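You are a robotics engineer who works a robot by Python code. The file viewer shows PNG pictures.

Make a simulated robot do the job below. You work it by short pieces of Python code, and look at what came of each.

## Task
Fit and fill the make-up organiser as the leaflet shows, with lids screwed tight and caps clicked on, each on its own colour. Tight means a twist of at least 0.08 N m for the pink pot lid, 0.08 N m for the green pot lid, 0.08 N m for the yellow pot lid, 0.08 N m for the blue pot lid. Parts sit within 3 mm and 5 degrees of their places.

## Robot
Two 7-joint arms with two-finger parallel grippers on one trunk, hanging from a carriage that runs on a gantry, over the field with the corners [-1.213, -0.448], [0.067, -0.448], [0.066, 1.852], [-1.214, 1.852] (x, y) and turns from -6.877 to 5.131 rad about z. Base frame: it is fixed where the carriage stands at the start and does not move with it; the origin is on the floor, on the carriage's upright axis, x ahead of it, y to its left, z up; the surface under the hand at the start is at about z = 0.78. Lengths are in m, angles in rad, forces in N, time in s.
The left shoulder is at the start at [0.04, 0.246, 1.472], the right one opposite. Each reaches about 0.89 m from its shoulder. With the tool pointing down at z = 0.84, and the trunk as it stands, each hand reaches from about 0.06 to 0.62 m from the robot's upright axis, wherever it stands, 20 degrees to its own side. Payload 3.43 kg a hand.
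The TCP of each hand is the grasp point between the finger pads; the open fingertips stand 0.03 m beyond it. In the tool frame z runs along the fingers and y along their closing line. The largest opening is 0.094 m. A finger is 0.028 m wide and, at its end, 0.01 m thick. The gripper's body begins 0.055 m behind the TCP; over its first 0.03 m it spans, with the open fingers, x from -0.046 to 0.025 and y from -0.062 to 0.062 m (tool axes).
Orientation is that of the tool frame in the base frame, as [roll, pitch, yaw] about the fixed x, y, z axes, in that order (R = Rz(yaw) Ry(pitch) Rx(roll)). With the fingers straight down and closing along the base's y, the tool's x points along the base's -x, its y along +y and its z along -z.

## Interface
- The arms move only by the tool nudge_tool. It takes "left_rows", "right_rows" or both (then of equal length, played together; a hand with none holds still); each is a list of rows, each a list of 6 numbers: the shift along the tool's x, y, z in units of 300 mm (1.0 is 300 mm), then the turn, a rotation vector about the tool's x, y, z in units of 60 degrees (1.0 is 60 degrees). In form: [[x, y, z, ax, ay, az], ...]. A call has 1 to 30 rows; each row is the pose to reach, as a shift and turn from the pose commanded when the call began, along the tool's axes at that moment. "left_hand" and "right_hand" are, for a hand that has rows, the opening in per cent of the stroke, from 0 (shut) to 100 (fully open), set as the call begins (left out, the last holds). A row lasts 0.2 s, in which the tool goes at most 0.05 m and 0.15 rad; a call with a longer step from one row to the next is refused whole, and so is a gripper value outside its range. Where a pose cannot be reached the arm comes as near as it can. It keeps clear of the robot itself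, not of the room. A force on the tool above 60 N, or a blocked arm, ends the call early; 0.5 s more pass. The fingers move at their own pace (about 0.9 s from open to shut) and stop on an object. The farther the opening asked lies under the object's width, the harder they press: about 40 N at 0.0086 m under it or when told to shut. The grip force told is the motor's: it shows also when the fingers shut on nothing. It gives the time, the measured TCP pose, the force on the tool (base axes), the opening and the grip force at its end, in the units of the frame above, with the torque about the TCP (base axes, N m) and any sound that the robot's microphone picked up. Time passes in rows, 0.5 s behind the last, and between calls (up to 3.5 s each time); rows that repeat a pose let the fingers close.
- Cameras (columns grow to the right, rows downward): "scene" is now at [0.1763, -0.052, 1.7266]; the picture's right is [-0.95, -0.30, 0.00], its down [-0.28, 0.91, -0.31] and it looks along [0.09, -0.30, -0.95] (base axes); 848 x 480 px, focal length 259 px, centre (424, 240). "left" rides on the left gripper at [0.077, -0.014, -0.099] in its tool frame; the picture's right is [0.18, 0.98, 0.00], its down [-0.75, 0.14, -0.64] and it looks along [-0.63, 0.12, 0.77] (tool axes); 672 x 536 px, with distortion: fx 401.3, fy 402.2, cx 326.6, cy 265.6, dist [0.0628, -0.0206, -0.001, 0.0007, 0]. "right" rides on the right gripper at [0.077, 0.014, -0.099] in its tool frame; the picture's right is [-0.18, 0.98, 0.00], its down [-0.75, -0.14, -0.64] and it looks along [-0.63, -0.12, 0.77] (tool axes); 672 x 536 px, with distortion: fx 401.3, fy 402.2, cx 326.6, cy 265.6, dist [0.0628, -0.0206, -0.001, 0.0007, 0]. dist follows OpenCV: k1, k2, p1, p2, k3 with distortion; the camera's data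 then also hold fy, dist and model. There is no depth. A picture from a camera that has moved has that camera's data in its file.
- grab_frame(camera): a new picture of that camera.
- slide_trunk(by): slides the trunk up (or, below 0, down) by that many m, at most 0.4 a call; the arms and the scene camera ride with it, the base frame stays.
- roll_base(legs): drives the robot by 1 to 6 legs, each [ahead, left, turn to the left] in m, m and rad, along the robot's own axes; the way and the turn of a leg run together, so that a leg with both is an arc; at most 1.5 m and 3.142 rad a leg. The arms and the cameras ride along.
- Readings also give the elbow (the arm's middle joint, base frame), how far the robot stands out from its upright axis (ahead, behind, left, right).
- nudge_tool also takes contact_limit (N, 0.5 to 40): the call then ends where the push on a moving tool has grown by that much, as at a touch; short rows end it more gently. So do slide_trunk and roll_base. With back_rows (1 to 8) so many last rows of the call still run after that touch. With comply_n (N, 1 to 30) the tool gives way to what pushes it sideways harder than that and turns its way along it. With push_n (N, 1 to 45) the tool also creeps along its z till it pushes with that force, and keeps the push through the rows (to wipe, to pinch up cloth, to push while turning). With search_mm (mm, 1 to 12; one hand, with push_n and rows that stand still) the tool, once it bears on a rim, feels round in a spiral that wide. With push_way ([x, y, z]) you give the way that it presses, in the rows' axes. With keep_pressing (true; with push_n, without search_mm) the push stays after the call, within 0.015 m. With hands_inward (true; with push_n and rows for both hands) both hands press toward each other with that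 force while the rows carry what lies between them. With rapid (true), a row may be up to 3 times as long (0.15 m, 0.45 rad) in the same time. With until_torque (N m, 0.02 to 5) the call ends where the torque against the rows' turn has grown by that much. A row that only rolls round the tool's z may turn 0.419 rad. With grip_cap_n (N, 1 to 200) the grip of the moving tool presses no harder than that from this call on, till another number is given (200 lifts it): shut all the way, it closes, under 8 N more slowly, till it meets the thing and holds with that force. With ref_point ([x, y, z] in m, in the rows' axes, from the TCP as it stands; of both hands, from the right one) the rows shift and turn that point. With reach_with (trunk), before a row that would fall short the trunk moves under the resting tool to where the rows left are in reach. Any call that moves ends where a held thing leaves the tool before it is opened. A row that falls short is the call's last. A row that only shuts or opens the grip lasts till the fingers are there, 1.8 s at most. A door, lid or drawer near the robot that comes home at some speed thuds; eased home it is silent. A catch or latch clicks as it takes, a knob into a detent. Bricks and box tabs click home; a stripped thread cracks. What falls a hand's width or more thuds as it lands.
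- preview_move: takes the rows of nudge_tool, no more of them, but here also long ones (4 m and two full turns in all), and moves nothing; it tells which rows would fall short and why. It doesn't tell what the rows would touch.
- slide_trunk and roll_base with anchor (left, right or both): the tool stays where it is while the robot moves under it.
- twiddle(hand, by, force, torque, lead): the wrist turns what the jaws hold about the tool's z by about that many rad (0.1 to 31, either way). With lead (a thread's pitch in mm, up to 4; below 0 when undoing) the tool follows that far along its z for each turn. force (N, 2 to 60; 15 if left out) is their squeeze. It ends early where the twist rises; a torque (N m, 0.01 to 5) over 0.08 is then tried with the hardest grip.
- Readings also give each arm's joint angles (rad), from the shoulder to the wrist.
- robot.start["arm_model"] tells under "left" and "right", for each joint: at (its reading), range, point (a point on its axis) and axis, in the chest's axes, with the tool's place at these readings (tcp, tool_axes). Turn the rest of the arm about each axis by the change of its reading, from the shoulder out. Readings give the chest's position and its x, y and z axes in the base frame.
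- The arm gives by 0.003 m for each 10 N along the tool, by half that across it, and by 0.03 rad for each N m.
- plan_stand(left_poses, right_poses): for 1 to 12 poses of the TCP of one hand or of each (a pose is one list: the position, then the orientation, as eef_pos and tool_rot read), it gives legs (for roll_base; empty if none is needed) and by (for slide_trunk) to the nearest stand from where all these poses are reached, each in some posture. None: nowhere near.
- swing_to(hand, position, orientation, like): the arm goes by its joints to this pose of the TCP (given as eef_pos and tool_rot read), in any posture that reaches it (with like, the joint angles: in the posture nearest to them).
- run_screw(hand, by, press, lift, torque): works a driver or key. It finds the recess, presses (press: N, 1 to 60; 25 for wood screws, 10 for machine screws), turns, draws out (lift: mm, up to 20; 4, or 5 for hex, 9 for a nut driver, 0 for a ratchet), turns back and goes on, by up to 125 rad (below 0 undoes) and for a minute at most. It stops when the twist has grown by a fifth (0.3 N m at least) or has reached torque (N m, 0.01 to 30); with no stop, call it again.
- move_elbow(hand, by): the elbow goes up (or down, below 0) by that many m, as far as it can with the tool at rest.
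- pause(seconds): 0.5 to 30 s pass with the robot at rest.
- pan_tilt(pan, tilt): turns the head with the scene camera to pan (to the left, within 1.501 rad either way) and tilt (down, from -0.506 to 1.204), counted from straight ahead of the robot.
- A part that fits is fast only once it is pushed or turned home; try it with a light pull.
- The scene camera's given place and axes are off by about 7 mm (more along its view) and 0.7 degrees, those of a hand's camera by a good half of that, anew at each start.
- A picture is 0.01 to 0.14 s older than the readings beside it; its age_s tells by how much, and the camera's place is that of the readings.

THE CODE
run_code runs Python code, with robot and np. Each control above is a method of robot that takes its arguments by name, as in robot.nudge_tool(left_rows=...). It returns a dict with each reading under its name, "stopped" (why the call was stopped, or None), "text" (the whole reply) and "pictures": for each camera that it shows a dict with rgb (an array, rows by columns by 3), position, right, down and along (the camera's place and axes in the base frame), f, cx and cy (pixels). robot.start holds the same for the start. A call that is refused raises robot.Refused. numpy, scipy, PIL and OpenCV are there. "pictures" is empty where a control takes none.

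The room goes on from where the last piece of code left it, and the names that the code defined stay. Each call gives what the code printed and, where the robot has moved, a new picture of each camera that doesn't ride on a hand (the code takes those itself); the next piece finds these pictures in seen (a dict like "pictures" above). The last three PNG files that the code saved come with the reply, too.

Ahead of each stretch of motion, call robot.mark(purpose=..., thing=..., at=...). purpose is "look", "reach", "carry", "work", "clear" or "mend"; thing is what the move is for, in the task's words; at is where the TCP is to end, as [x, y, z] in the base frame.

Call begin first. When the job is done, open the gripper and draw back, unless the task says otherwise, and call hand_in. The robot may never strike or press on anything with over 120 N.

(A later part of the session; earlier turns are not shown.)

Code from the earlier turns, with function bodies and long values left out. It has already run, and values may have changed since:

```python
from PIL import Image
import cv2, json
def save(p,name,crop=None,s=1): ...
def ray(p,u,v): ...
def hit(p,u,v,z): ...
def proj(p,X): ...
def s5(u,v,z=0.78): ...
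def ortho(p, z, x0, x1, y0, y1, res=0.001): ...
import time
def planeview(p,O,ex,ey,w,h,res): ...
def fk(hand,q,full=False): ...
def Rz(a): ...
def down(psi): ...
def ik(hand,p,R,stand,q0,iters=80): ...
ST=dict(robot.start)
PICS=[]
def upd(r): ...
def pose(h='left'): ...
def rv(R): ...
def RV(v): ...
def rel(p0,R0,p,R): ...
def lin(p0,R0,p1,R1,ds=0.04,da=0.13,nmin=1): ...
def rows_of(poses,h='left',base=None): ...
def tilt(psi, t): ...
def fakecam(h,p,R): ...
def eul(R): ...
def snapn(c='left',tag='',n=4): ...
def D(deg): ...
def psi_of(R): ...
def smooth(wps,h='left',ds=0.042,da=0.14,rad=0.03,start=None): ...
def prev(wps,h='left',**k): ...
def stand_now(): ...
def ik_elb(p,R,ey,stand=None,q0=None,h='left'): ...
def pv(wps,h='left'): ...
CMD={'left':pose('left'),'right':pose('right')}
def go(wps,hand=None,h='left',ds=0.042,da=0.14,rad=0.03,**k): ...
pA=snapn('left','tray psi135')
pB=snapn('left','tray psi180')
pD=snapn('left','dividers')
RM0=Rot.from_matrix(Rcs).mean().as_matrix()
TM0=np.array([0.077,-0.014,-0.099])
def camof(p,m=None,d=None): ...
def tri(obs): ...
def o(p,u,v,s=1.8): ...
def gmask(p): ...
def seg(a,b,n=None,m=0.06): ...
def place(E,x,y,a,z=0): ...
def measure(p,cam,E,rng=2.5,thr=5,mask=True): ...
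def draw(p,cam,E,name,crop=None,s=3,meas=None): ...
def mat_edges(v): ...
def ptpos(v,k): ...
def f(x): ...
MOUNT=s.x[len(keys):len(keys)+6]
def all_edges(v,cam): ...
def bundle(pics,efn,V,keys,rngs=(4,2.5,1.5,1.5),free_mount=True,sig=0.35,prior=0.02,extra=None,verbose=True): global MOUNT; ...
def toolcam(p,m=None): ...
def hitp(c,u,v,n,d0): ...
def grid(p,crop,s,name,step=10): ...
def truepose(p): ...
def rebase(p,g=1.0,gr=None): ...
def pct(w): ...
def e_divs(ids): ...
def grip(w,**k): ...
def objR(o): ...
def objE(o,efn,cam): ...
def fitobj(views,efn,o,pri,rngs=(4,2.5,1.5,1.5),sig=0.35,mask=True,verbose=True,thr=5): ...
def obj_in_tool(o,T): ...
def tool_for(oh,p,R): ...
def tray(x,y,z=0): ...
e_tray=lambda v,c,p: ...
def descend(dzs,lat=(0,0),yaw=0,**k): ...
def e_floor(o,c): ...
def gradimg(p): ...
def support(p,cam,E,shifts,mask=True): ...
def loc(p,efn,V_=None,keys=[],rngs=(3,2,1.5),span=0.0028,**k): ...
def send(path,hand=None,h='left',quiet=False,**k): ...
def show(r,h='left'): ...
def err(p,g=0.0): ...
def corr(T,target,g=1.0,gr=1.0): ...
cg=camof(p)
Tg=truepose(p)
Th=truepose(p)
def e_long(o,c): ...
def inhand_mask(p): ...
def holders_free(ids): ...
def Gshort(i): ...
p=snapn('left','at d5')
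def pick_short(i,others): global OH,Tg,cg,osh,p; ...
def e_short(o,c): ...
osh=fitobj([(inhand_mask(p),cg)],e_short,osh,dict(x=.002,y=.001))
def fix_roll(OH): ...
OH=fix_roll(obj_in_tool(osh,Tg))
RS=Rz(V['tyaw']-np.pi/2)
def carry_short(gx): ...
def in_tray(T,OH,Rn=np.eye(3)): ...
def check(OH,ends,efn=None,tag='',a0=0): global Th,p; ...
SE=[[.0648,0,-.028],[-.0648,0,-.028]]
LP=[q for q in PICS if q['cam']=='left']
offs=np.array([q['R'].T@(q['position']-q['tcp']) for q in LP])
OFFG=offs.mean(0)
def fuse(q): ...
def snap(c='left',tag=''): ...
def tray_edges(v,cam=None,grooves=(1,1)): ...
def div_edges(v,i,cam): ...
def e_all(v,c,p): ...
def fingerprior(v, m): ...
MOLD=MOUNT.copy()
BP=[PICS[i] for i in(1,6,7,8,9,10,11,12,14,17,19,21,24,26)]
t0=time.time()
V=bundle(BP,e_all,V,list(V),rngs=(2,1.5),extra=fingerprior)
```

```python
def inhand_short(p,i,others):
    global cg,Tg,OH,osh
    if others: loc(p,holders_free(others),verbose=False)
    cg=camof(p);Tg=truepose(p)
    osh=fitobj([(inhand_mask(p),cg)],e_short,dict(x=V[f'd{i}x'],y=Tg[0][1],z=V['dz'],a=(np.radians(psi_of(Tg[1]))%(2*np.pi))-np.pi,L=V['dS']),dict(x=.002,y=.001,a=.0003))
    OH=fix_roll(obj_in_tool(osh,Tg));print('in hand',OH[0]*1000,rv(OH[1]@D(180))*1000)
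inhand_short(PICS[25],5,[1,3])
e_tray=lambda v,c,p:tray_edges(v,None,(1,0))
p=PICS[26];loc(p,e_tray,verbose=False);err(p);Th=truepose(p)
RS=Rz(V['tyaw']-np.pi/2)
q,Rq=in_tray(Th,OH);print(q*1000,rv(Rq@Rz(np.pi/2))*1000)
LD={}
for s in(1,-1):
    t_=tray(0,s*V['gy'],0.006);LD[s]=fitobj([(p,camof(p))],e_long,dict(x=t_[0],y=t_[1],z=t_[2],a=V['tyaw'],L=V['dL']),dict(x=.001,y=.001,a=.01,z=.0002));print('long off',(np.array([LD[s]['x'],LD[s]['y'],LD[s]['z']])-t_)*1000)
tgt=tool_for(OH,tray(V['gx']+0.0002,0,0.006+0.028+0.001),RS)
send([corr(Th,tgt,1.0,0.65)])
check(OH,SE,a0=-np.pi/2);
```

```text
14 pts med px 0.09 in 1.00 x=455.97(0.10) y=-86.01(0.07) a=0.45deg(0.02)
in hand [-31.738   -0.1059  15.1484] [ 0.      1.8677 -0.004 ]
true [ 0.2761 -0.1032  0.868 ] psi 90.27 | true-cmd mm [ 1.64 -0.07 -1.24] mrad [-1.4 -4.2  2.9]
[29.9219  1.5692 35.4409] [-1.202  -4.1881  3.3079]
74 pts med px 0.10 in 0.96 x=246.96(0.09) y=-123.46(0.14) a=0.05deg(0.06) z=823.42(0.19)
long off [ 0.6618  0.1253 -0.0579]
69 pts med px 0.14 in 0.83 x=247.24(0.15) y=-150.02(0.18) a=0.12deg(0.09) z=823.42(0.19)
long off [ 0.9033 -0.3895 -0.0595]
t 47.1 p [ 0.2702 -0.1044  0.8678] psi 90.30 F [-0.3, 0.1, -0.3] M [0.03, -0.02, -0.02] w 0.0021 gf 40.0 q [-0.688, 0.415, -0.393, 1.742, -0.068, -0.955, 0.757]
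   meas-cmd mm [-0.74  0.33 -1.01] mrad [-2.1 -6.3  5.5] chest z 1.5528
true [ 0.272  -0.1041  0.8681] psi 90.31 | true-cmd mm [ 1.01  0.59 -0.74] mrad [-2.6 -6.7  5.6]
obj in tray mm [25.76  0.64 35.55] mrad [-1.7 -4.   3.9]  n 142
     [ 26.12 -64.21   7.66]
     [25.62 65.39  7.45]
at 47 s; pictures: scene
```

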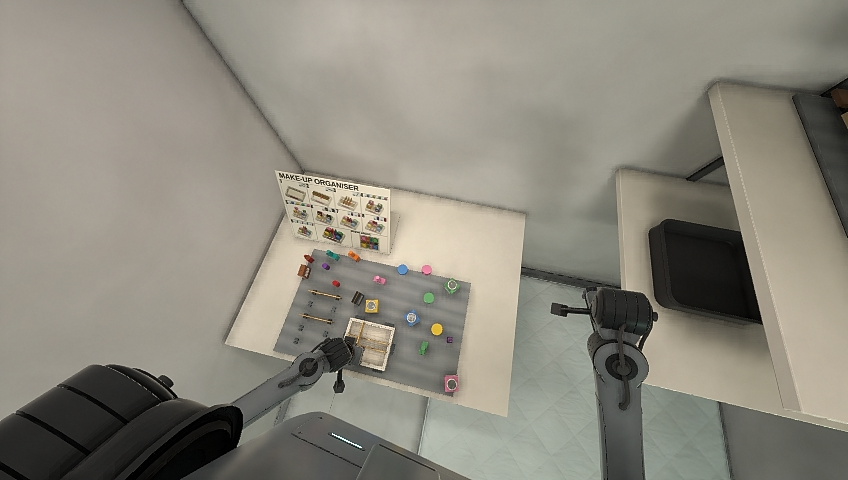

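```python
r=descend([0.5,1.5,3,4.5,6,7.2,8.4,9.6,12,14.5,16,17.5,21,24.5,27,28.5,29.5,30.5,31.5,32.5],lat=(0.0003,-0.0007),yaw=-0.003,contact_limit=4)
check(OH,SE,a0=-np.pi/2);save(p,'a.png',None,1.5)
```

```text
t 51.4 p [ 0.2723 -0.1052  0.8377] psi 89.84 F [0.6, -0.4, 0.4] M [0.0, 0.02, 0.04] w 0.0021 gf 39.8 q [-0.632, 0.389, -0.415, 1.621, -0.059, -0.892, 0.737]
   >> ["stopped in row 19 (left hand): the force on the tool changed by as much as was asked; the commanded pose now lies on the row's line, as far along as the tool got"]
   meas-cmd mm [1.06 0.23 0.05] mrad [-4.1 -5.3  0.5] chest z 1.5528
true [ 0.2724 -0.1051  0.8388] psi 89.81 | true-cmd mm [1.19 0.3  1.16] mrad [-3.3 -6.  -0. ]
obj in tray mm [25.95 -0.36  6.31] mrad [-2.3 -3.3 -4.8]  n 86
     [ 25.73 -65.22 -21.55]
     [ 26.35  64.37 -21.84]
at 51 s; pictures: scene, a.png
```

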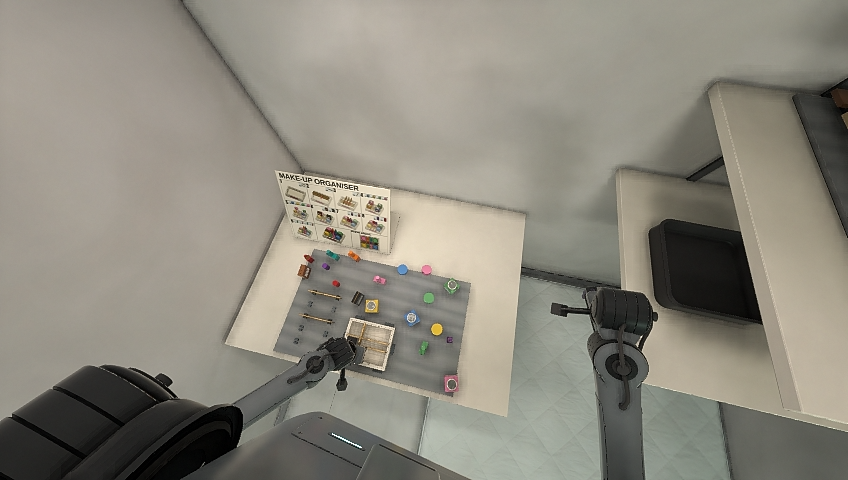

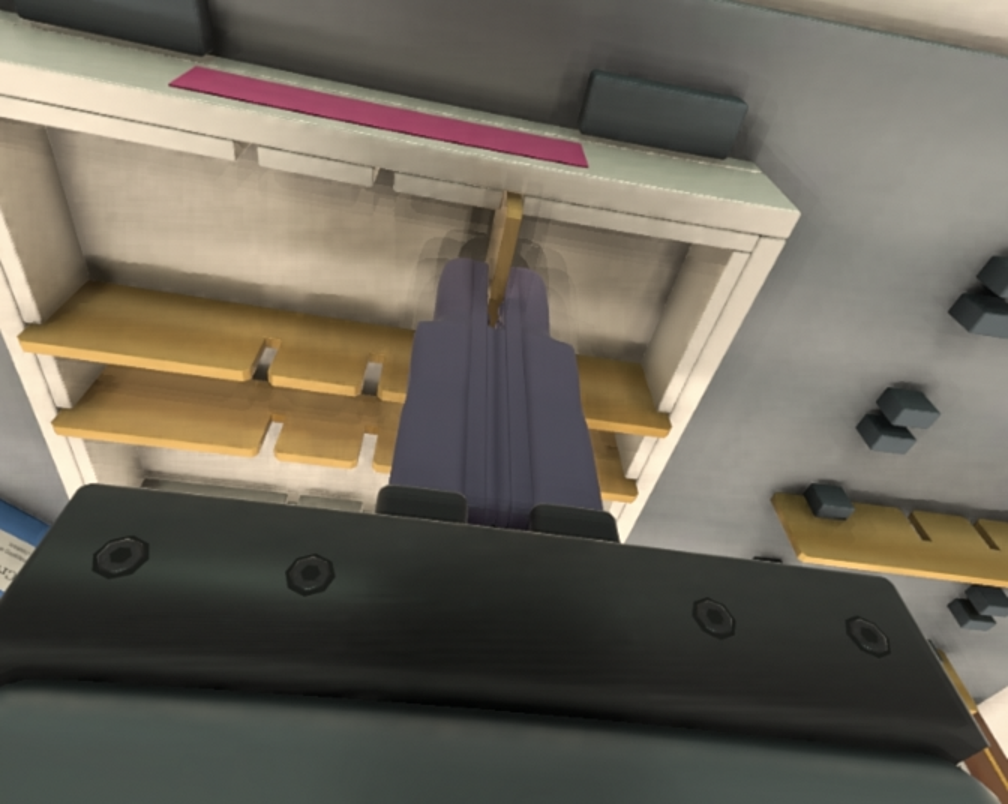

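```python
def release_and_reach_short(i,ids):
    global p
    c,Rc=CMD['left']
    robot.mark(purpose='clear',thing='short divider',at=(c+[0,0,0.03]).tolist())
    grip(0.016,quiet=True)
    G,RG=Gshort(i)
    robot.mark(purpose='reach',thing='short divider',at=G.tolist())
    go([(c+[0,0,0.04],Rc),(G+[0,0,0.04],RG),(G+[0,0,0.004],RG)],ds=0.035,rad=0.015)
    p=snapn('left',f'at d{i}');loc(p,holders_free(ids));err(p,0.3);print(G)
    draw(p,camof(p),holders_free(ids)(V,camof(p),p),'b.png',(0,0,672,380),2,p['meas']);
def Gshort(i): return np.array([V[f'd{i}x']-0.032,V[f'd{i}y'],V['dz']-0.0135+0.0295]),down(np.pi+V['tyaw'])
c,Rc=CMD['left'];CMD['left']=(c+[.0006,0,0.0003],RV([-.0015,-.002,.0015])@Rc)
release_and_reach_short(3,[1,3])
```

```text
t 55.6 p [ 0.4245 -0.1757  0.8361] psi 179.97 F [-0.4, 0.0, 0.0] M [0.0, -0.01, 0.01] w 0.0157 gf 0.0 q [-0.48, -0.075, 0.543, 1.475, -0.346, -0.998, 1.478]
   meas-cmd mm [0.29 0.76 0.57] mrad [ 1.6  0.  -2.1] chest z 1.5523
3 170 med px 0.13013846410275973
2 170 med px 0.13909916085009366
1.5 170 med px 0.13332529942485669

29 170 [ 0.56 -0.6   0.13  0.06  0.88  1.27]
true [ 0.4249 -0.1765  0.8355] psi -179.95 | true-cmd mm [ 0.72 -0.08 -0.07] mrad [ 2.   2.  -0.6]
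[ 0.4242 -0.1765  0.8315]
at 56 s; pictures: scene, b.png
```

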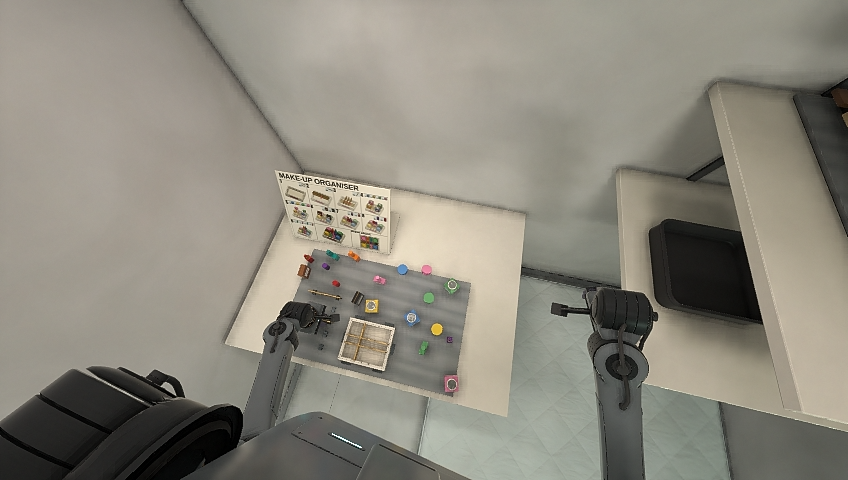

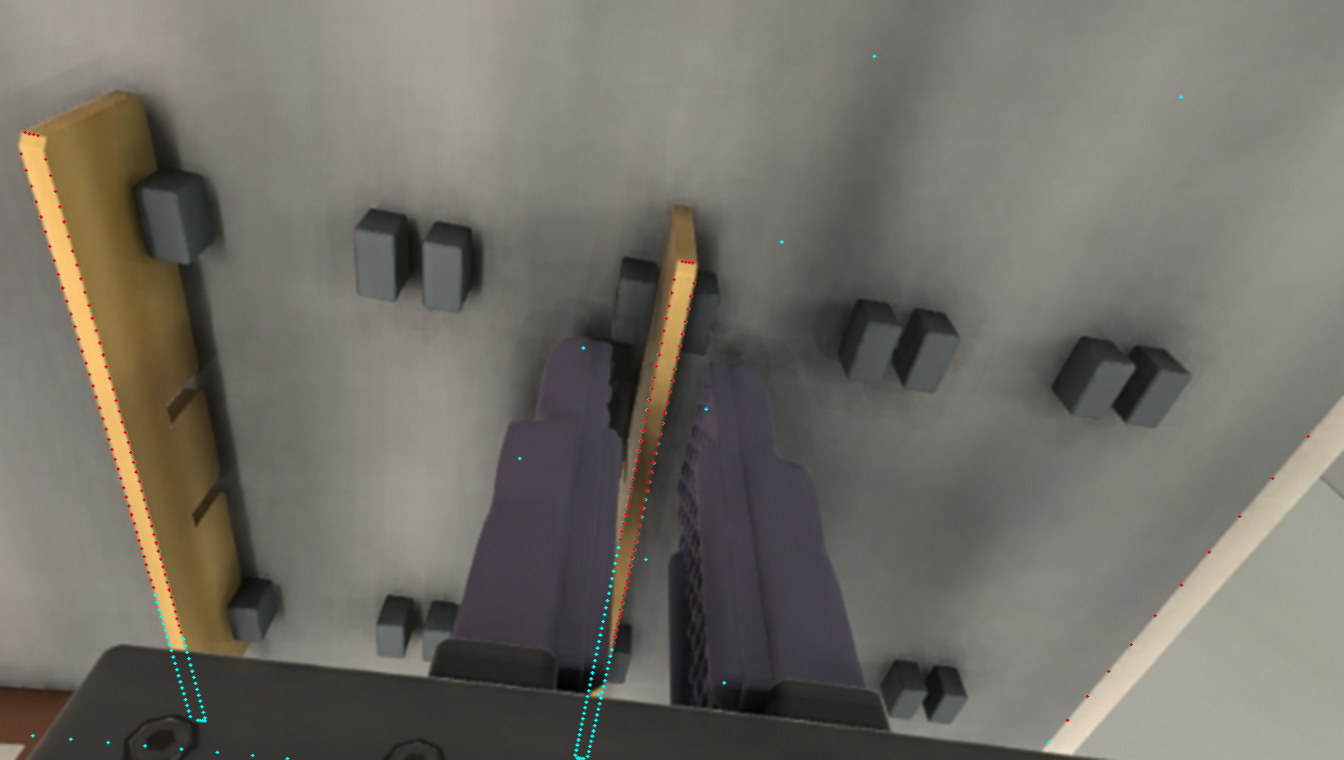

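```python
def pick_short(i,others):
    global p
    G,RG=Gshort(i)
    send([corr(truepose(p),(G,RG),0.9,0.5)],quiet=True)
    grip(0)
    p=snapn('left',f'holding d{i}')
    if not others: p['d']=np.r_[G-p['tcp'],0,0,0]
    inhand_short(p,i,others)
def carry_short(gx):
    Ht,HR=tool_for(OH,tray(gx,0,0.006+0.028+0.005),RS)
    c,Rc=CMD['left']
    robot.mark(purpose='carry',thing='short divider',at=(Ht-[0,0,0.033]).tolist())
    go([(c+[0,0,0.054],Rc),(Ht+[0,0,0.014],HR),(Ht,HR)],ds=0.03,rad=0.012)
pick_short(3,[1])
assert 0.0015<ST['left_grip_width']<0.0035
carry_short(0.0002)
check(OH,SE,a0=-np.pi/2)
t_=tray(V['gx'],0,0.006);o_=fitobj([(p,camof(p))],e_short,dict(x=t_[0],y=t_[1],z=t_[2],a=V['tyaw']+np.pi/2,L=V['dS']),dict(x=.001,y=.001,a=.01,z=.001,rx=.02));print('short off',(np.array([o_['x'],o_['y'],o_['z']])-t_)*1000)
draw(p,camof(p),tray_edges(V),'a.png',(0,0,672,380),2,p['meas']);
```

```text
t 56.9 p [ 0.4248 -0.1755  0.8318] psi 179.97 F [-0.1, -0.8, 0.1] M [-0.01, -0.01, 0.01] w 0.0021 gf 39.9 q [-0.482, -0.058, 0.524, 1.457, -0.347, -0.983, 1.501]
   meas-cmd mm [1.02 0.91 0.23] mrad [ 2.   0.4 -2.2] chest z 1.5529
15 pts med px 0.07 in 1.00 x=456.24(0.10) y=-175.94(0.06) a=-0.03deg(0.02)
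in hand [-31.8022   0.0442  16.443 ] [ 0.     -1.6519 -0.0025]
t 60.4 p [ 0.2472 -0.1045  0.8738] psi 90.24 F [-0.5, 0.3, 0.4] M [0.0, 0.0, -0.03] w 0.0017 gf 39.3 q [-0.651, 0.419, -0.476, 1.754, -0.014, -1.0, 0.771]
   meas-cmd mm [0.77 0.33 0.82] mrad [-0.6 -5.6  2.7] chest z 1.5532
true [ 0.2473 -0.1057  0.8737] psi 90.20 | true-cmd mm [ 0.84 -0.82  0.73] mrad [-1.8 -4.8  2. ]
obj in tray mm [ 1.18 -0.85 39.79] mrad [-1.8 -4.8  2. ]  n 152
     [  1.45 -65.7   11.91]
     [ 1.19 63.89 11.67]
55 pts med px 0.23 in 0.98 x=272.49(0.27) y=-136.89(0.41) a=89.87deg(0.28) z=823.42(0.92) rx=2.58(16.88)
short off [ 0.1622 -0.3245 -0.0643]
at 60 s; pictures: scene, a.png
```

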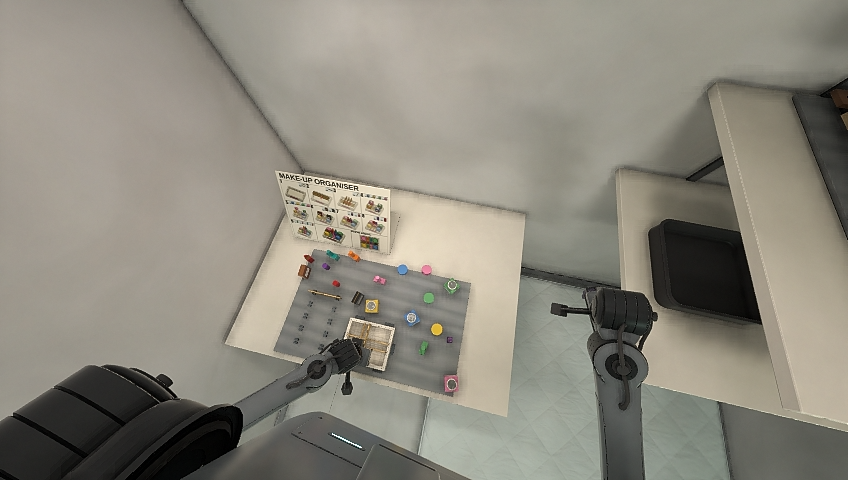

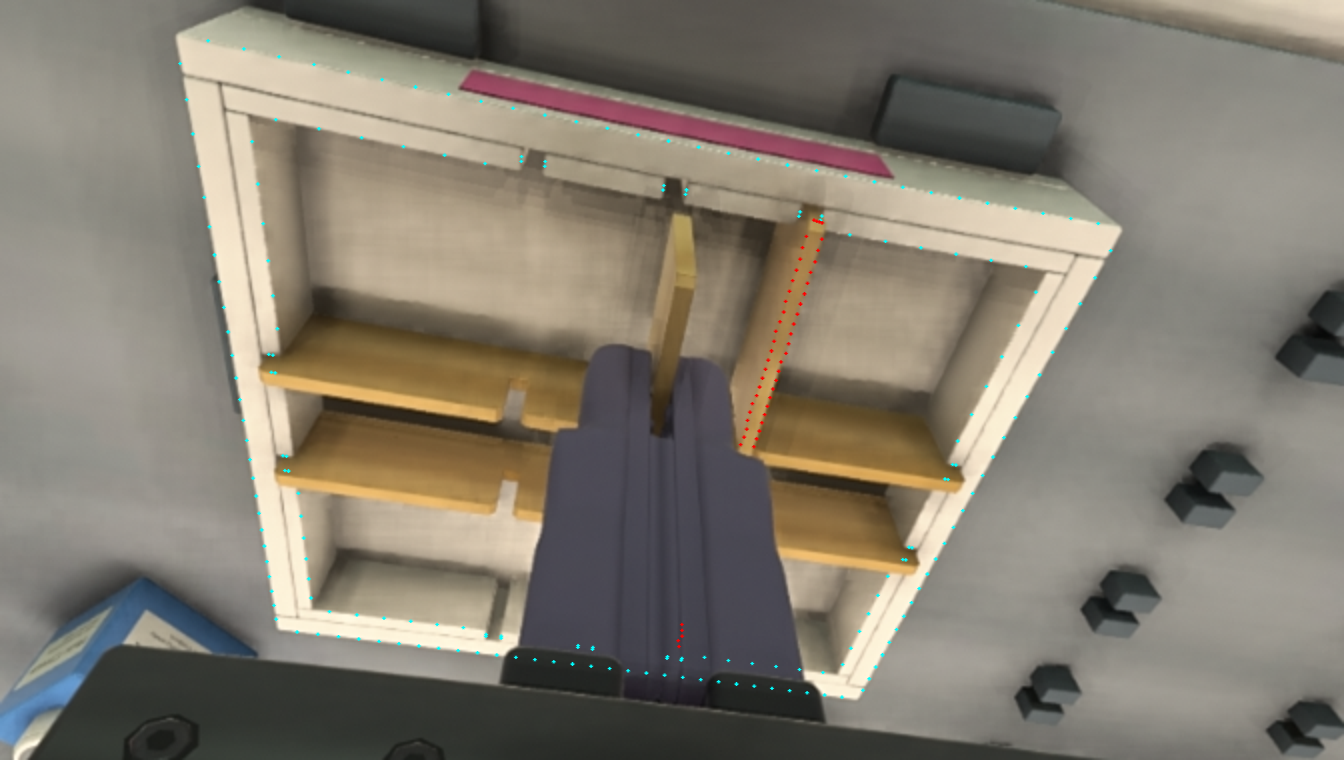

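```python
tgt=tool_for(OH,tray(0.0002,-0.0001,0.006+0.028+0.0005),RS)
send([corr(Th,tgt,1.0,0.3)],quiet=True)
check(OH,SE,a0=-np.pi/2);
```

```text
true [ 0.2456 -0.1035  0.8683] psi 90.29 | true-cmd mm [-0.02  0.61  0.56] mrad [-1.6 -5.7  4.1]
obj in tray mm [-0.48  1.32 34.37] mrad [-1.1 -4.2  3.5]  n 139
     [ -0.14 -63.51   6.44]
     [-0.59 66.09  6.3 ]
at 61 s; pictures: scene
```

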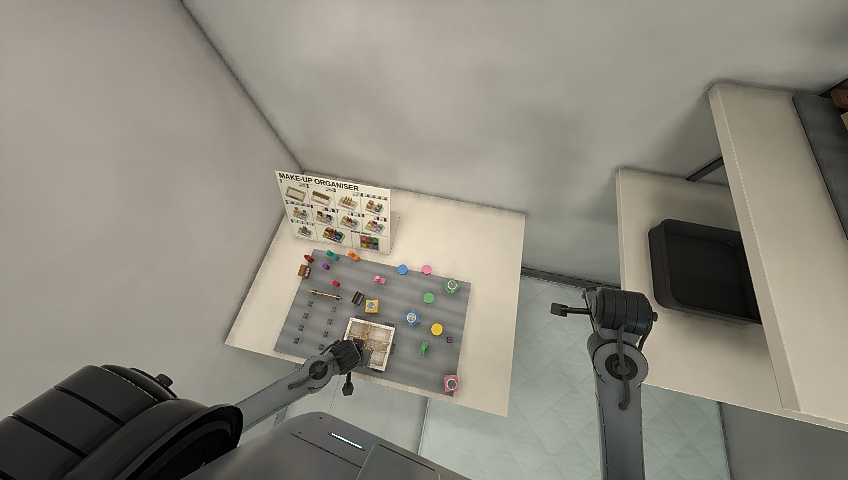

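```python
r=descend([0,1,2.2,3.5,5,6.2,7.4,8.6,11,13.5,15,16.5,20,23.5,26,27.5,28.5,29.5,30.5,31.5],lat=(0.0004,-0.0009),yaw=-0.0015,contact_limit=4)
check(OH,SE,a0=-np.pi/2);save(p,'a.png',None,1.5)
```

```text
t 65.4 p [ 0.247  -0.1047  0.8403] psi 89.73 F [0.3, -0.2, 0.6] M [-0.01, -0.01, 0.0] w 0.0017 gf 39.7 q [-0.586, 0.391, -0.506, 1.618, -0.012, -0.927, 0.77]
   >> ["stopped in row 19 (left hand): the force on the tool changed by as much as was asked; the commanded pose now lies on the row's line, as far along as the tool got"]
   meas-cmd mm [1.01 0.31 0.05] mrad [-2.2 -4.  -4.2] chest z 1.5528
true [ 0.2464 -0.1053  0.8402] psi 89.77 | true-cmd mm [ 0.44 -0.26 -0.08] mrad [-0.6 -5.6 -3.3]
obj in tray mm [ 0.09 -0.44  6.19] mrad [-0.1 -4.1 -5.5]  n 111
     [ -0.15 -65.24 -21.81]
     [  0.56  64.36 -21.81]
at 65 s; pictures: scene, a.png
```

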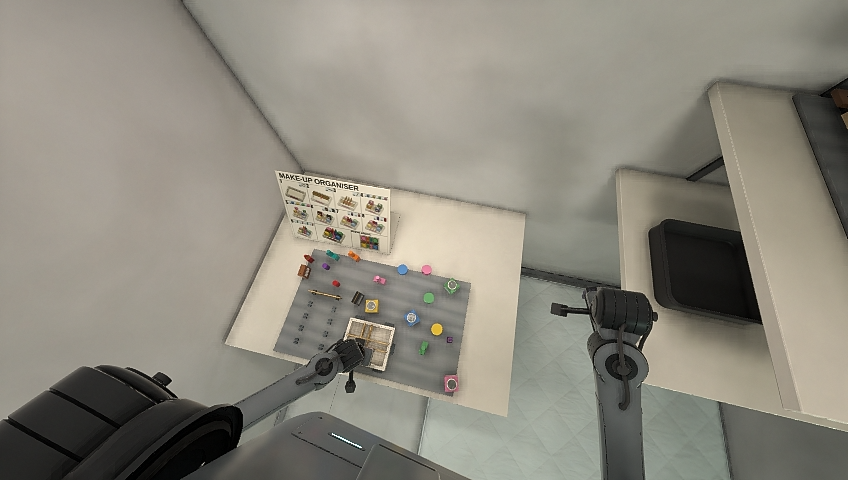

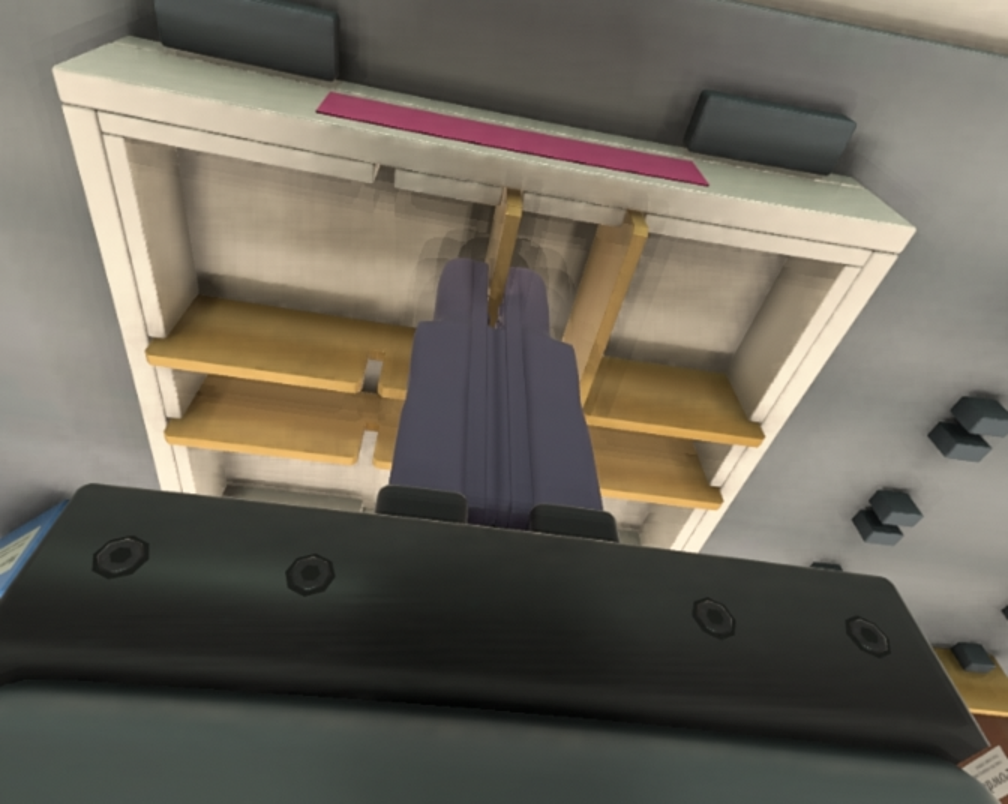

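```python
print(hit(camof(pD),*o(pD,173,256)[1:],0.82) if callable(o) else None)
release_and_reach_short(1,[1])
```

```text
[ 0.4279 -0.3157  0.82  ]
t 69.7 p [ 0.4238 -0.267   0.8339] psi -179.97 F [0.3, 0.0, 0.5] M [0.0, -0.02, -0.02] w 0.0159 gf 0.1 q [-0.269, -0.028, 0.517, 1.339, -0.236, -1.077, 1.408]
   meas-cmd mm [-0.57 -0.44 -1.63] mrad [-3.6  1.  -0.9] chest z 1.5533
3 82 med px 0.15332932406459626
2 82 med px 0.1496282196175015
1.5 82 med px 0.16828773591390495

34 82 [ 0.05 -0.94  0.61  0.39 -0.35  1.33]
true [ 0.4246 -0.2677  0.8348] psi -179.85 | true-cmd mm [ 0.25 -1.12 -0.68] mrad [-2.8  0.5  1.1]
[ 0.4244 -0.2666  0.8315]
at 70 s; pictures: scene, b.png
```

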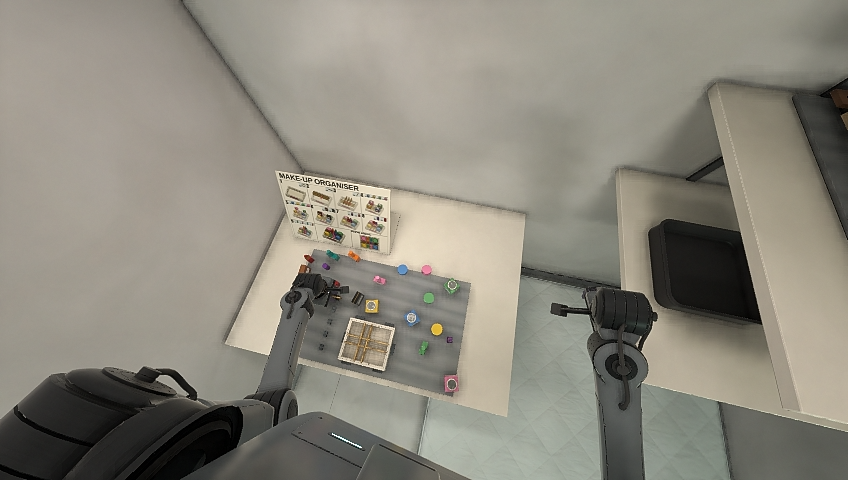

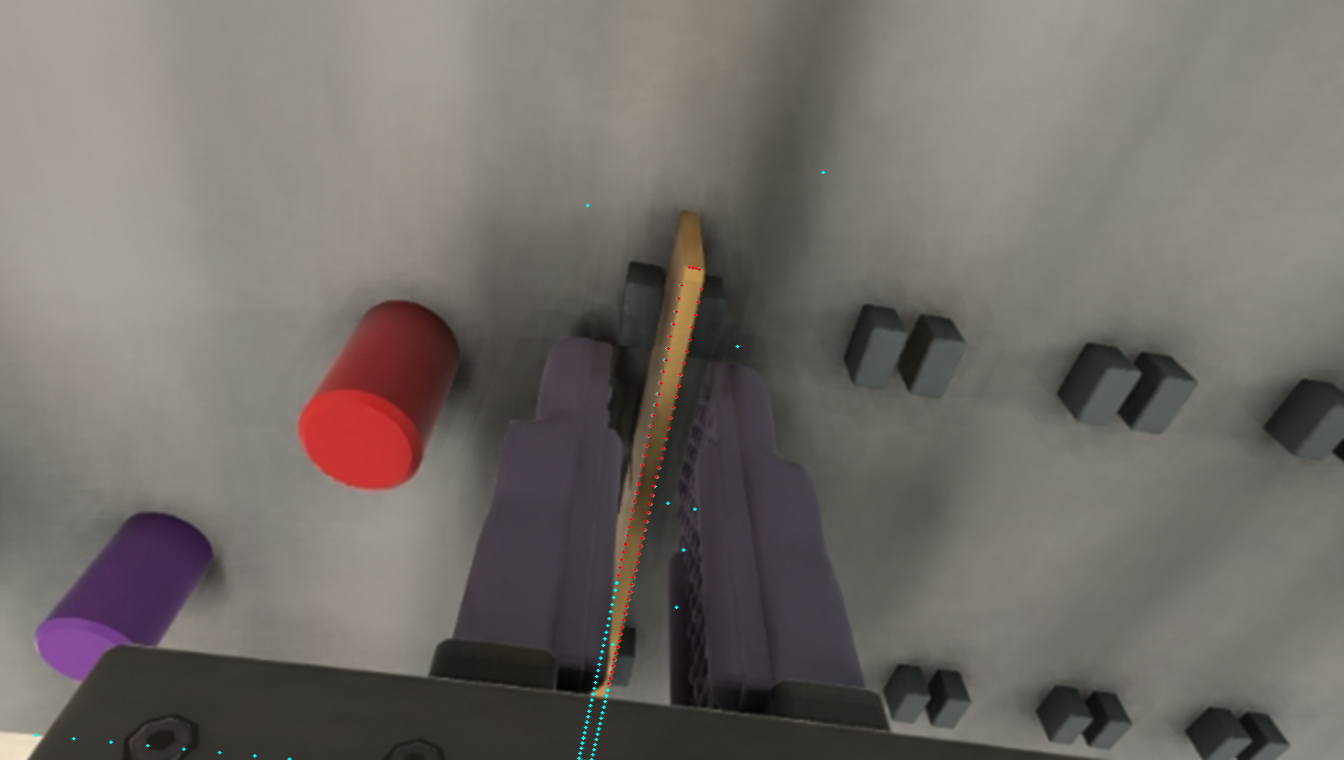

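```python
def pick_short(i,others):
    global p
    G,RG=Gshort(i)
    send([corr(truepose(p),(G,RG),0.6,0.3)],quiet=True)
    grip(0)
    p=snapn('left',f'holding d{i}')
    p['d']=np.zeros(6)
    inhand_short(p,i,others)
pick_short(1,[]);pH1=p
def e_short2(o,c):
    h=o['L']/2;t=0.00157
    return np.vstack([e_short(o,c),seg((-h,-t,-.027),(-h,t,-.027),4,.25)])
for pp,i in((PICS[25],5),(PICS[30],3),(pH1,1)):
    T=truepose(pp);o_=fitobj([(inhand_mask(pp),camof(pp))],e_short2,dict(x=V[f'd{i}x'],y=T[0][1],z=V['dz'],a=(np.radians(psi_of(T[1]))%(2*np.pi))-np.pi,L=V['dS']),dict(x=.002,y=.001,z=.002));print(pp['tag'],obj_in_tool(o_,T)[0]*1000)
assert 0.0012<ST['left_grip_width']<0.0035
carry_short(-V['gx']+0.0002)
check(OH,SE,a0=-np.pi/2)
draw(p,camof(p),tray_edges(V),'a.png',(0,0,672,380),2,p['meas']);
```

```text
t 71.1 p [ 0.4243 -0.2655  0.8317] psi -179.91 F [-0.7, 0.5, -0.2] M [0.02, 0.01, -0.03] w 0.0022 gf 39.8 q [-0.264, -0.023, 0.515, 1.325, -0.232, -1.077, 1.407]
   meas-cmd mm [ 0.01  0.73 -0.31] mrad [2.6 4.  0.1] chest z 1.5533
15 pts med px 0.11 in 1.00 x=456.22(0.10) y=-266.37(0.07) a=0.07deg(0.02)
in hand [-31.9067  -0.1807  16.1287] [ 0.     -4.0983 -0.0094]
18 pts med px 0.12 in 1.00 x=456.54(0.55) y=-85.87(0.17) z=814.31(1.44)
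holding d5 [-32.302    0.0303  16.3636]
19 pts med px 0.11 in 1.00 x=456.77(0.53) y=-175.81(0.18) z=814.34(1.42)
holding d3 [-32.3401   0.1721  17.6301]
19 pts med px 0.16 in 1.00 x=456.84(0.53) y=-266.20(0.18) z=814.11(1.42)
holding d1 [-32.5292  -0.0196  17.5415]
t 74.6 p [ 0.2199 -0.103   0.8732] psi 90.07 F [0.1, 0.2, -0.7] M [0.0, -0.04, -0.02] w 0.0023 gf 39.3 q [-0.583, 0.44, -0.6, 1.742, 0.031, -1.031, 0.834]
   meas-cmd mm [-0.75  1.81  0.46] mrad [-0.1 -1.6 -0.3] chest z 1.5527
true [ 0.2213 -0.1037  0.8731] psi 90.08 | true-cmd mm [0.62 1.15 0.32] mrad [ 0.2 -3.4 -0.1]
obj in tray mm [-25.14   1.15  39.31] mrad [ 0.2 -3.4 -0.1]  n 154
     [-25.05 -63.64  11.3 ]
     [-25.03  65.96  11.32]
at 75 s; pictures: scene, a.png
```

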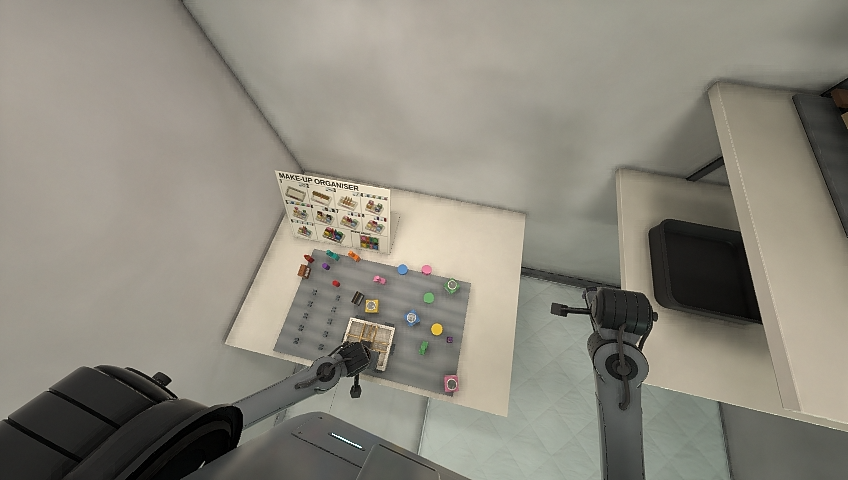

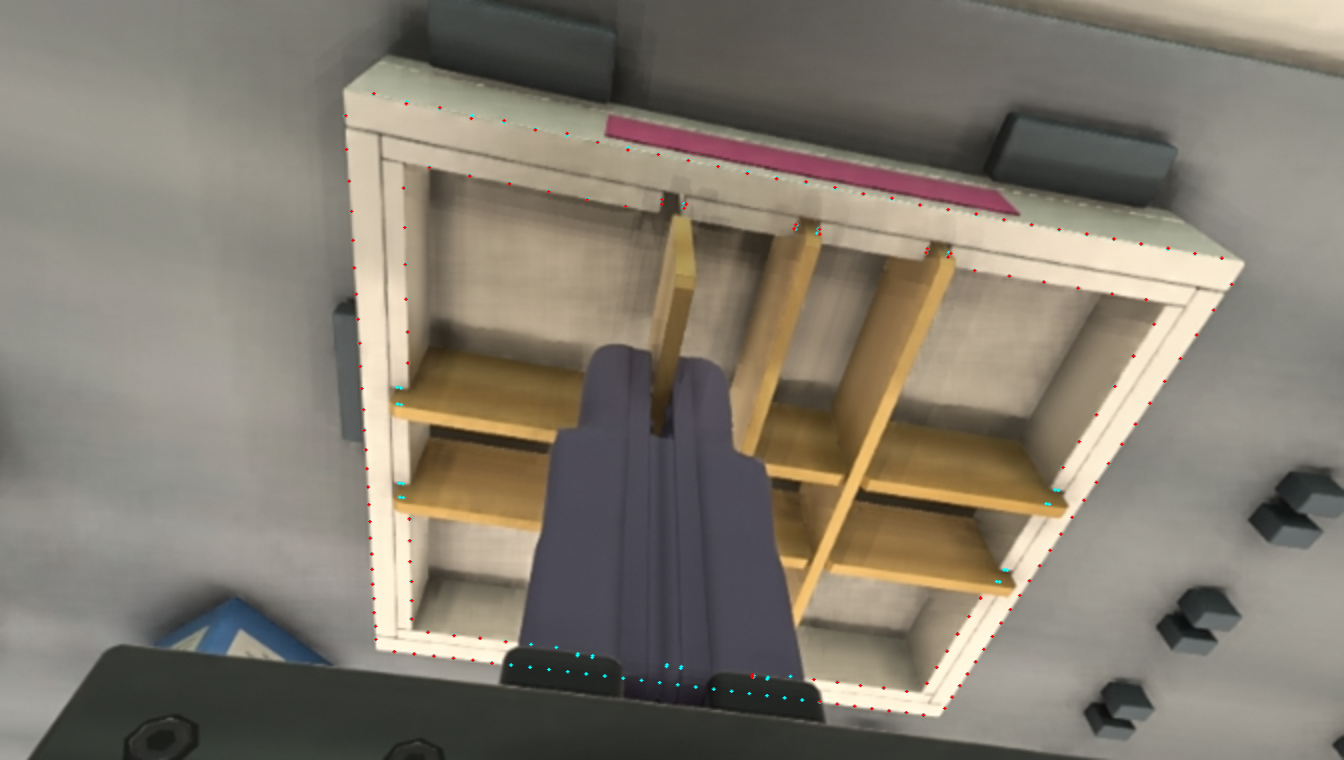

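```python
tgt=tool_for(OH,tray(-V['gx']+0.0001,-0.0001,0.006+0.028+0.0005),RS)
send([corr(Th,tgt,0.6,0.0)],quiet=True)
q,Rq=check(OH,SE,a0=-np.pi/2)
e=np.array([-V['gx']+0.0001,-0.0001])-q[:2];ey=-rv(Rq@Rz(np.pi/2))[2];print(e*1000,ey*1000)
if np.abs(e).max()<0.0013:
    r=descend([0,1,2.2,3.5,5,6.2,7.4,8.6,11,13.5,15,16.5,20,23.5,26,27.5,28.5,29.5,30.5,31.5],lat=tuple(0.6*e),yaw=0.3*ey,contact_limit=4)
    check(OH,SE,a0=-np.pi/2);save(p,'a.png',None,1.5)
```

```text
true [ 0.2201 -0.1052  0.8681] psi 90.16 | true-cmd mm [-0.1   0.32  0.22] mrad [-0.  -2.8  1.2]
obj in tray mm [-26.25  -0.43  34.41] mrad [-0.1 -2.8  1.2]  n 142
     [-26.09 -65.23   6.41]
     [-26.25  64.37   6.4 ]
[0.3474 0.3287] -1.24717078441156
t 79.5 p [ 0.2202 -0.1049  0.8399] psi 90.01 F [1.0, 0.3, 0.1] M [-0.01, 0.05, 0.01] w 0.0023 gf 39.6 q [-0.532, 0.396, -0.609, 1.606, 0.03, -0.956, 0.824]
   >> ["stopped in row 19 (left hand): the force on the tool changed by as much as was asked; the commanded pose now lies on the row's line, as far along as the tool got"]
   meas-cmd mm [-0.23  0.46 -0.02] mrad [-0.1 -0.6 -0.9] chest z 1.5533
true [ 0.2206 -0.1045  0.8404] psi 90.05 | true-cmd mm [0.21 0.83 0.46] mrad [-0.2 -2.4 -0.3]
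obj in tray mm [-25.79   0.28   6.65] mrad [-0.2 -2.4 -0.6]  n 109
     [-25.77 -64.53 -21.34]
     [-25.68  65.07 -21.36]
at 80 s; pictures: scene, a.png
```

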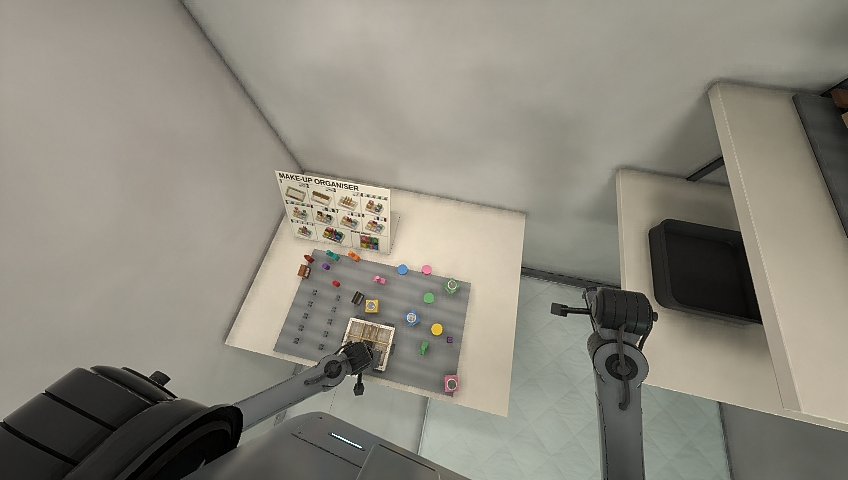

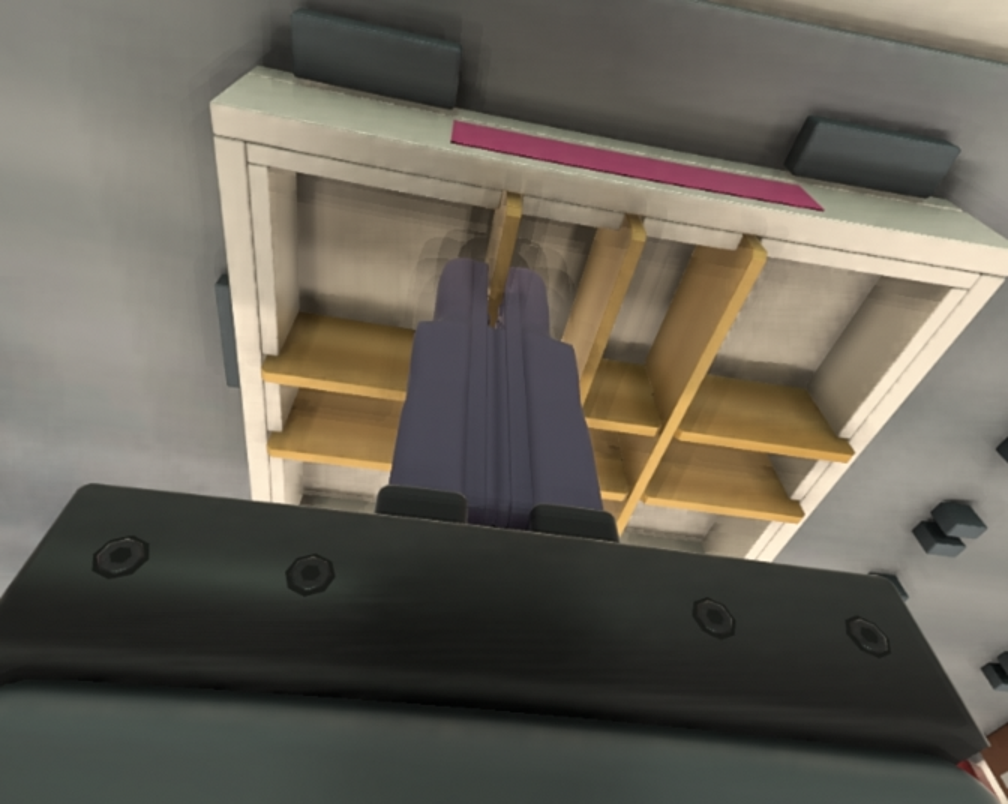

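```python
VIS=[False]
def box_e(hx,hy,z0,z1,n=12,cx=0,cy=0,bottom=True):
    L=[];cs=[(hx,hy),(-hx,hy),(-hx,-hy),(hx,-hy)]
    for i in range(4):
        a,b=cs[i],cs[(i+1)%4]
        L+=[seg((*a,z1),(*b,z1),n,.1),seg((*a,z0),(*a,z1),n,.1)]
        if bottom: L.append(seg((*a,z0),(*b,z0),n,.1))
    E=np.vstack(L);E[:,0]+=cx;E[:,1]+=cy;return E
def circ(r,z,n=36):
    a=np.arange(n)*2*np.pi/n;return np.stack([r*np.cos(a),r*np.sin(a),0*a+z,-np.sin(a),np.cos(a),0*a],1)
def cyl_e(r,z0,z1,c,n=36,ns=6,bottom=True):
    d=np.hypot(c[0],c[1]);a0=np.arctan2(c[1],c[0]);da=np.arccos(min(1,r/d));L=[circ(r,z1,n)]
    if bottom: L.append(circ(r,z0,n))
    for s in(1,-1):
        a=a0+s*da;L.append(seg((r*np.cos(a),r*np.sin(a),z0),(r*np.cos(a),r*np.sin(a),z1),ns,.15))
    return np.vstack(L)
def inside(X,prims,eps=0.00025):
    m=np.zeros(X.shape[:-1],bool)
    for pr in prims:
        if pr[0]=='b': m|=(np.abs(X[...,0])<pr[1]-eps)&(np.abs(X[...,1])<pr[2]-eps)&(X[...,2]>pr[3]+eps)&(X[...,2]<pr[4]-eps)
        else: m|=(np.hypot(X[...,0],X[...,1])<pr[1]-eps)&(X[...,2]>pr[2]+eps)&(X[...,2]<pr[3]-eps)
    return m
def hide(E,c,prims):
    if not VIS[0]: return E
    d=c-E[:,:3];d/=np.linalg.norm(d,axis=1)[:,None];t=np.arange(0.0005,0.09,0.0007)
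    h=inside(E[:,None,:3]+t[None,:,None]*d[:,None,:],prims).any(1);E=E.copy();E[h]=np.nan;return E
def solid(prims,c,bottom=True):
    L=[box_e(*pr[1:],bottom=bottom or i>0) if pr[0]=='b' else cyl_e(*pr[1:],c,bottom=bottom or i>0) for i,pr in enumerate(prims)]
    return hide(np.vstack(L),c,prims)
def vE(o,efn,c):
    VIS[0]=True
    try: return objE(o,efn,c)
    finally: VIS[0]=False
def fitobj(views,efn,o,pri,rngs=(4,2.5,1.5,1.5),sig=0.35,mask=True,verbose=True,thr=5):
    o=dict(o);keys=list(pri);x0=np.array([o.get(k,0.) for k in keys],float);x=x0.copy();sg=np.array([pri[k] for k in keys])
    def ob(x): q=dict(o);q.update(zip(keys,x));return q
    for rng in rngs:
        ME=[]
        for p,c in views:
            hid=np.isnan(vE(ob(x),efn,c)).any(1);q,n,ok,b=measure(p,c,objE(ob(x),efn,c),rng,thr,mask);ok&=~hid
            ME.append((q[ok],n[ok],ok,np.clip(b[ok]/15,0.3,1)));p['meas']=q[ok]
        def res(x): return np.concatenate([((proj(c,objE(ob(x),efn,c)[ok,:3])-q)*n).sum(1)*w/sig for (p,c),(q,n,ok,w) in zip(views,ME) if ok.any()])
        for it in range(4):
            r=res(x);J=np.stack([(res(x+1e-6*np.eye(len(x))[j])-r)/1e-6 for j in range(len(x))],1)
            w=0.3/(1+(r/(1.0 if rng<2 else rng*1.2))**2);H=J.T@(J*w[:,None])+np.diag(1/sg**2)
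            x=x-np.linalg.solve(H,J.T@(w*r)+(x-x0)/sg**2)
    o=ob(x);sd=np.sqrt(np.diag(np.linalg.inv(H)));o['med']=np.median(np.abs(r))*sig;o['n']=len(r)
    if verbose: print(len(r),'pts med px %.2f in %.2f'%(o['med'],np.mean(np.abs(r)*sig<0.6)),' '.join(f"{k}={o[k]*1000:.2f}({sd[j]*1000:.2f})" if k!='a' else f"a={np.degrees(o[k]):.2f}deg({np.degrees(sd[j]):.2f})" for j,k in enumerate(keys)))
    return o
def coarse(views,efn,o,span=0.008,da=15,step=0.0007,mask=True):
    a=np.arange(-span,span+1e-9,step);sh=np.array([(x,y,0) for x in a for y in a]);best=(-1,)
    for ang in (np.radians(np.arange(-da,da+0.1,2.5)) if da else [0]):
        q=dict(o);q['a']=o['a']+ang;s=sum(support(p,c,vE(q,efn,c),sh,mask) for p,c in views)
        if s.max()>best[0]: k=s.argmax();q['x']+=sh[k,0];q['y']+=sh[k,1];best=(s.max(),q)
    return best[1]
def dv(views,efn,o,name='a.png',H=520):
    ims=[]
    for p,c in views:
        E=vE(o,efn,c);E=E[~np.isnan(E).any(1)];im=draw(p,c,E,None)
        ims.append(cv2.resize(im,(int(im.shape[1]*H/im.shape[0]),H),interpolation=cv2.INTER_AREA))
    Image.fromarray(np.hstack(ims)).save(name)
def vw(*ids): return [(PICS[i],camof(PICS[i])) for i in ids]
def e_pot(o,c): return solid([('b',o['s'],o['s'],0,o['h']),('c',o['rn'],o['h'],o['h']+o['hn'])],c)
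MZ=V['mz']
print('neck top',tri([o(pA,536,516),o(pB,220,286)]))
print('corner top',tri([o(pA,484,510),o(pB,143,222)]),'\nbottom',tri([o(pA,537,427),o(pB,301,184)]))
print(hit(camof(pB),*o(pB,189,186)[1:],MZ),hit(camof(pB),*o(pB,301,184)[1:],MZ))
print('green',tri([(PICS[6],331.5,114),(PICS[7],329.5,86)]),hit(camof(PICS[6]),331.5,114,0.835))
save(np.hstack([grid(pA,(255,220,355,320),6,None),grid(pB,(70,90,190,190),6,None)]),'a.png')
```

```text
neck top (array([ 0.2633, -0.2621,  0.836 ]), [[-0.2, -0.1], [0.3, 0.3]])
corner top (array([ 0.2469, -0.286 ,  0.8315]), [[-0.1, -0.0], [0.1, 0.1]]) 
bottom (array([ 0.2373, -0.2446,  0.7961]), [[-0.0, -0.0], [0.0, 0.0]])
[ 0.2501 -0.2896  0.787 ] [ 0.2408 -0.2475  0.787 ]
green (array([-0.0106, -0.4026,  0.8344]), [[-0.5, 0.0], [0.4, -0.0]]) [-0.0102 -0.4023  0.835 ]
at 80 s; pictures: a.png
```

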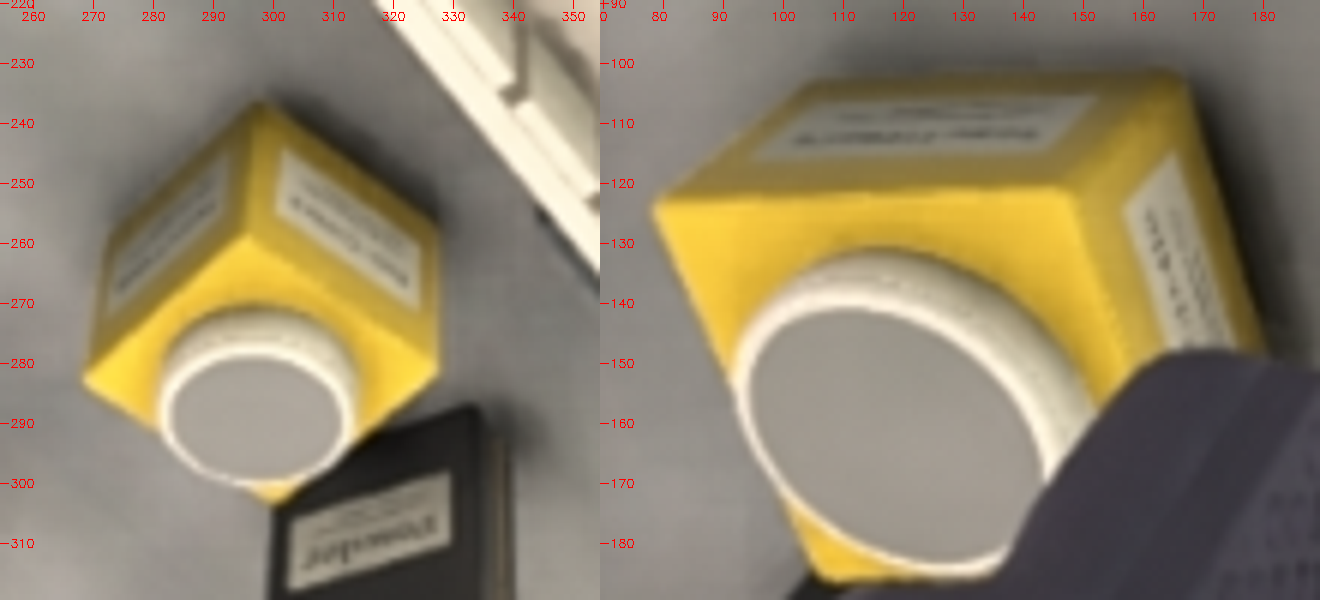

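```python
def e_pot(o,c):
    prims=[('b',o['s'],o['s'],o['ch'],o['h']),('c',o['rn'],o['h'],o['h']+o['hn']-0.001)]
    E=np.vstack([box_e(*prims[0][1:]),cyl_e(*prims[1][1:],c),circ(o['ri'],o['h']+o['hn'])])
    return hide(E,c,prims)
yp=dict(x=.2635,y=-.2625,z=MZ,a=np.radians(12),s=.0228,h=.038,ch=.0015,rn=.0175,hn=.011,ri=.0155)
vs=vw(8,9,10,14,17)
yp=coarse(vs[:2],e_pot,yp,0.004,10)
yp=fitobj(vs,e_pot,yp,dict(x=.003,y=.003,a=.1,s=.002,h=.005,ch=.002,rn=.002,hn=.003,ri=.002),rngs=(5,4,3,2,1.5))
dv(vs[:3],e_pot,yp,'a.png',450);dv(vs[3:],e_pot,yp,'b.png',700)
```

```text
618 pts med px 0.28 in 0.78 x=265.39(0.09) y=-263.52(0.08) a=13.69deg(0.12) s=21.52(0.03) h=40.42(0.13) ch=1.49(0.19) rn=16.51(0.04) hn=11.59(0.09) ri=14.87(0.06)
at 80 s; pictures: a.png, b.png
```

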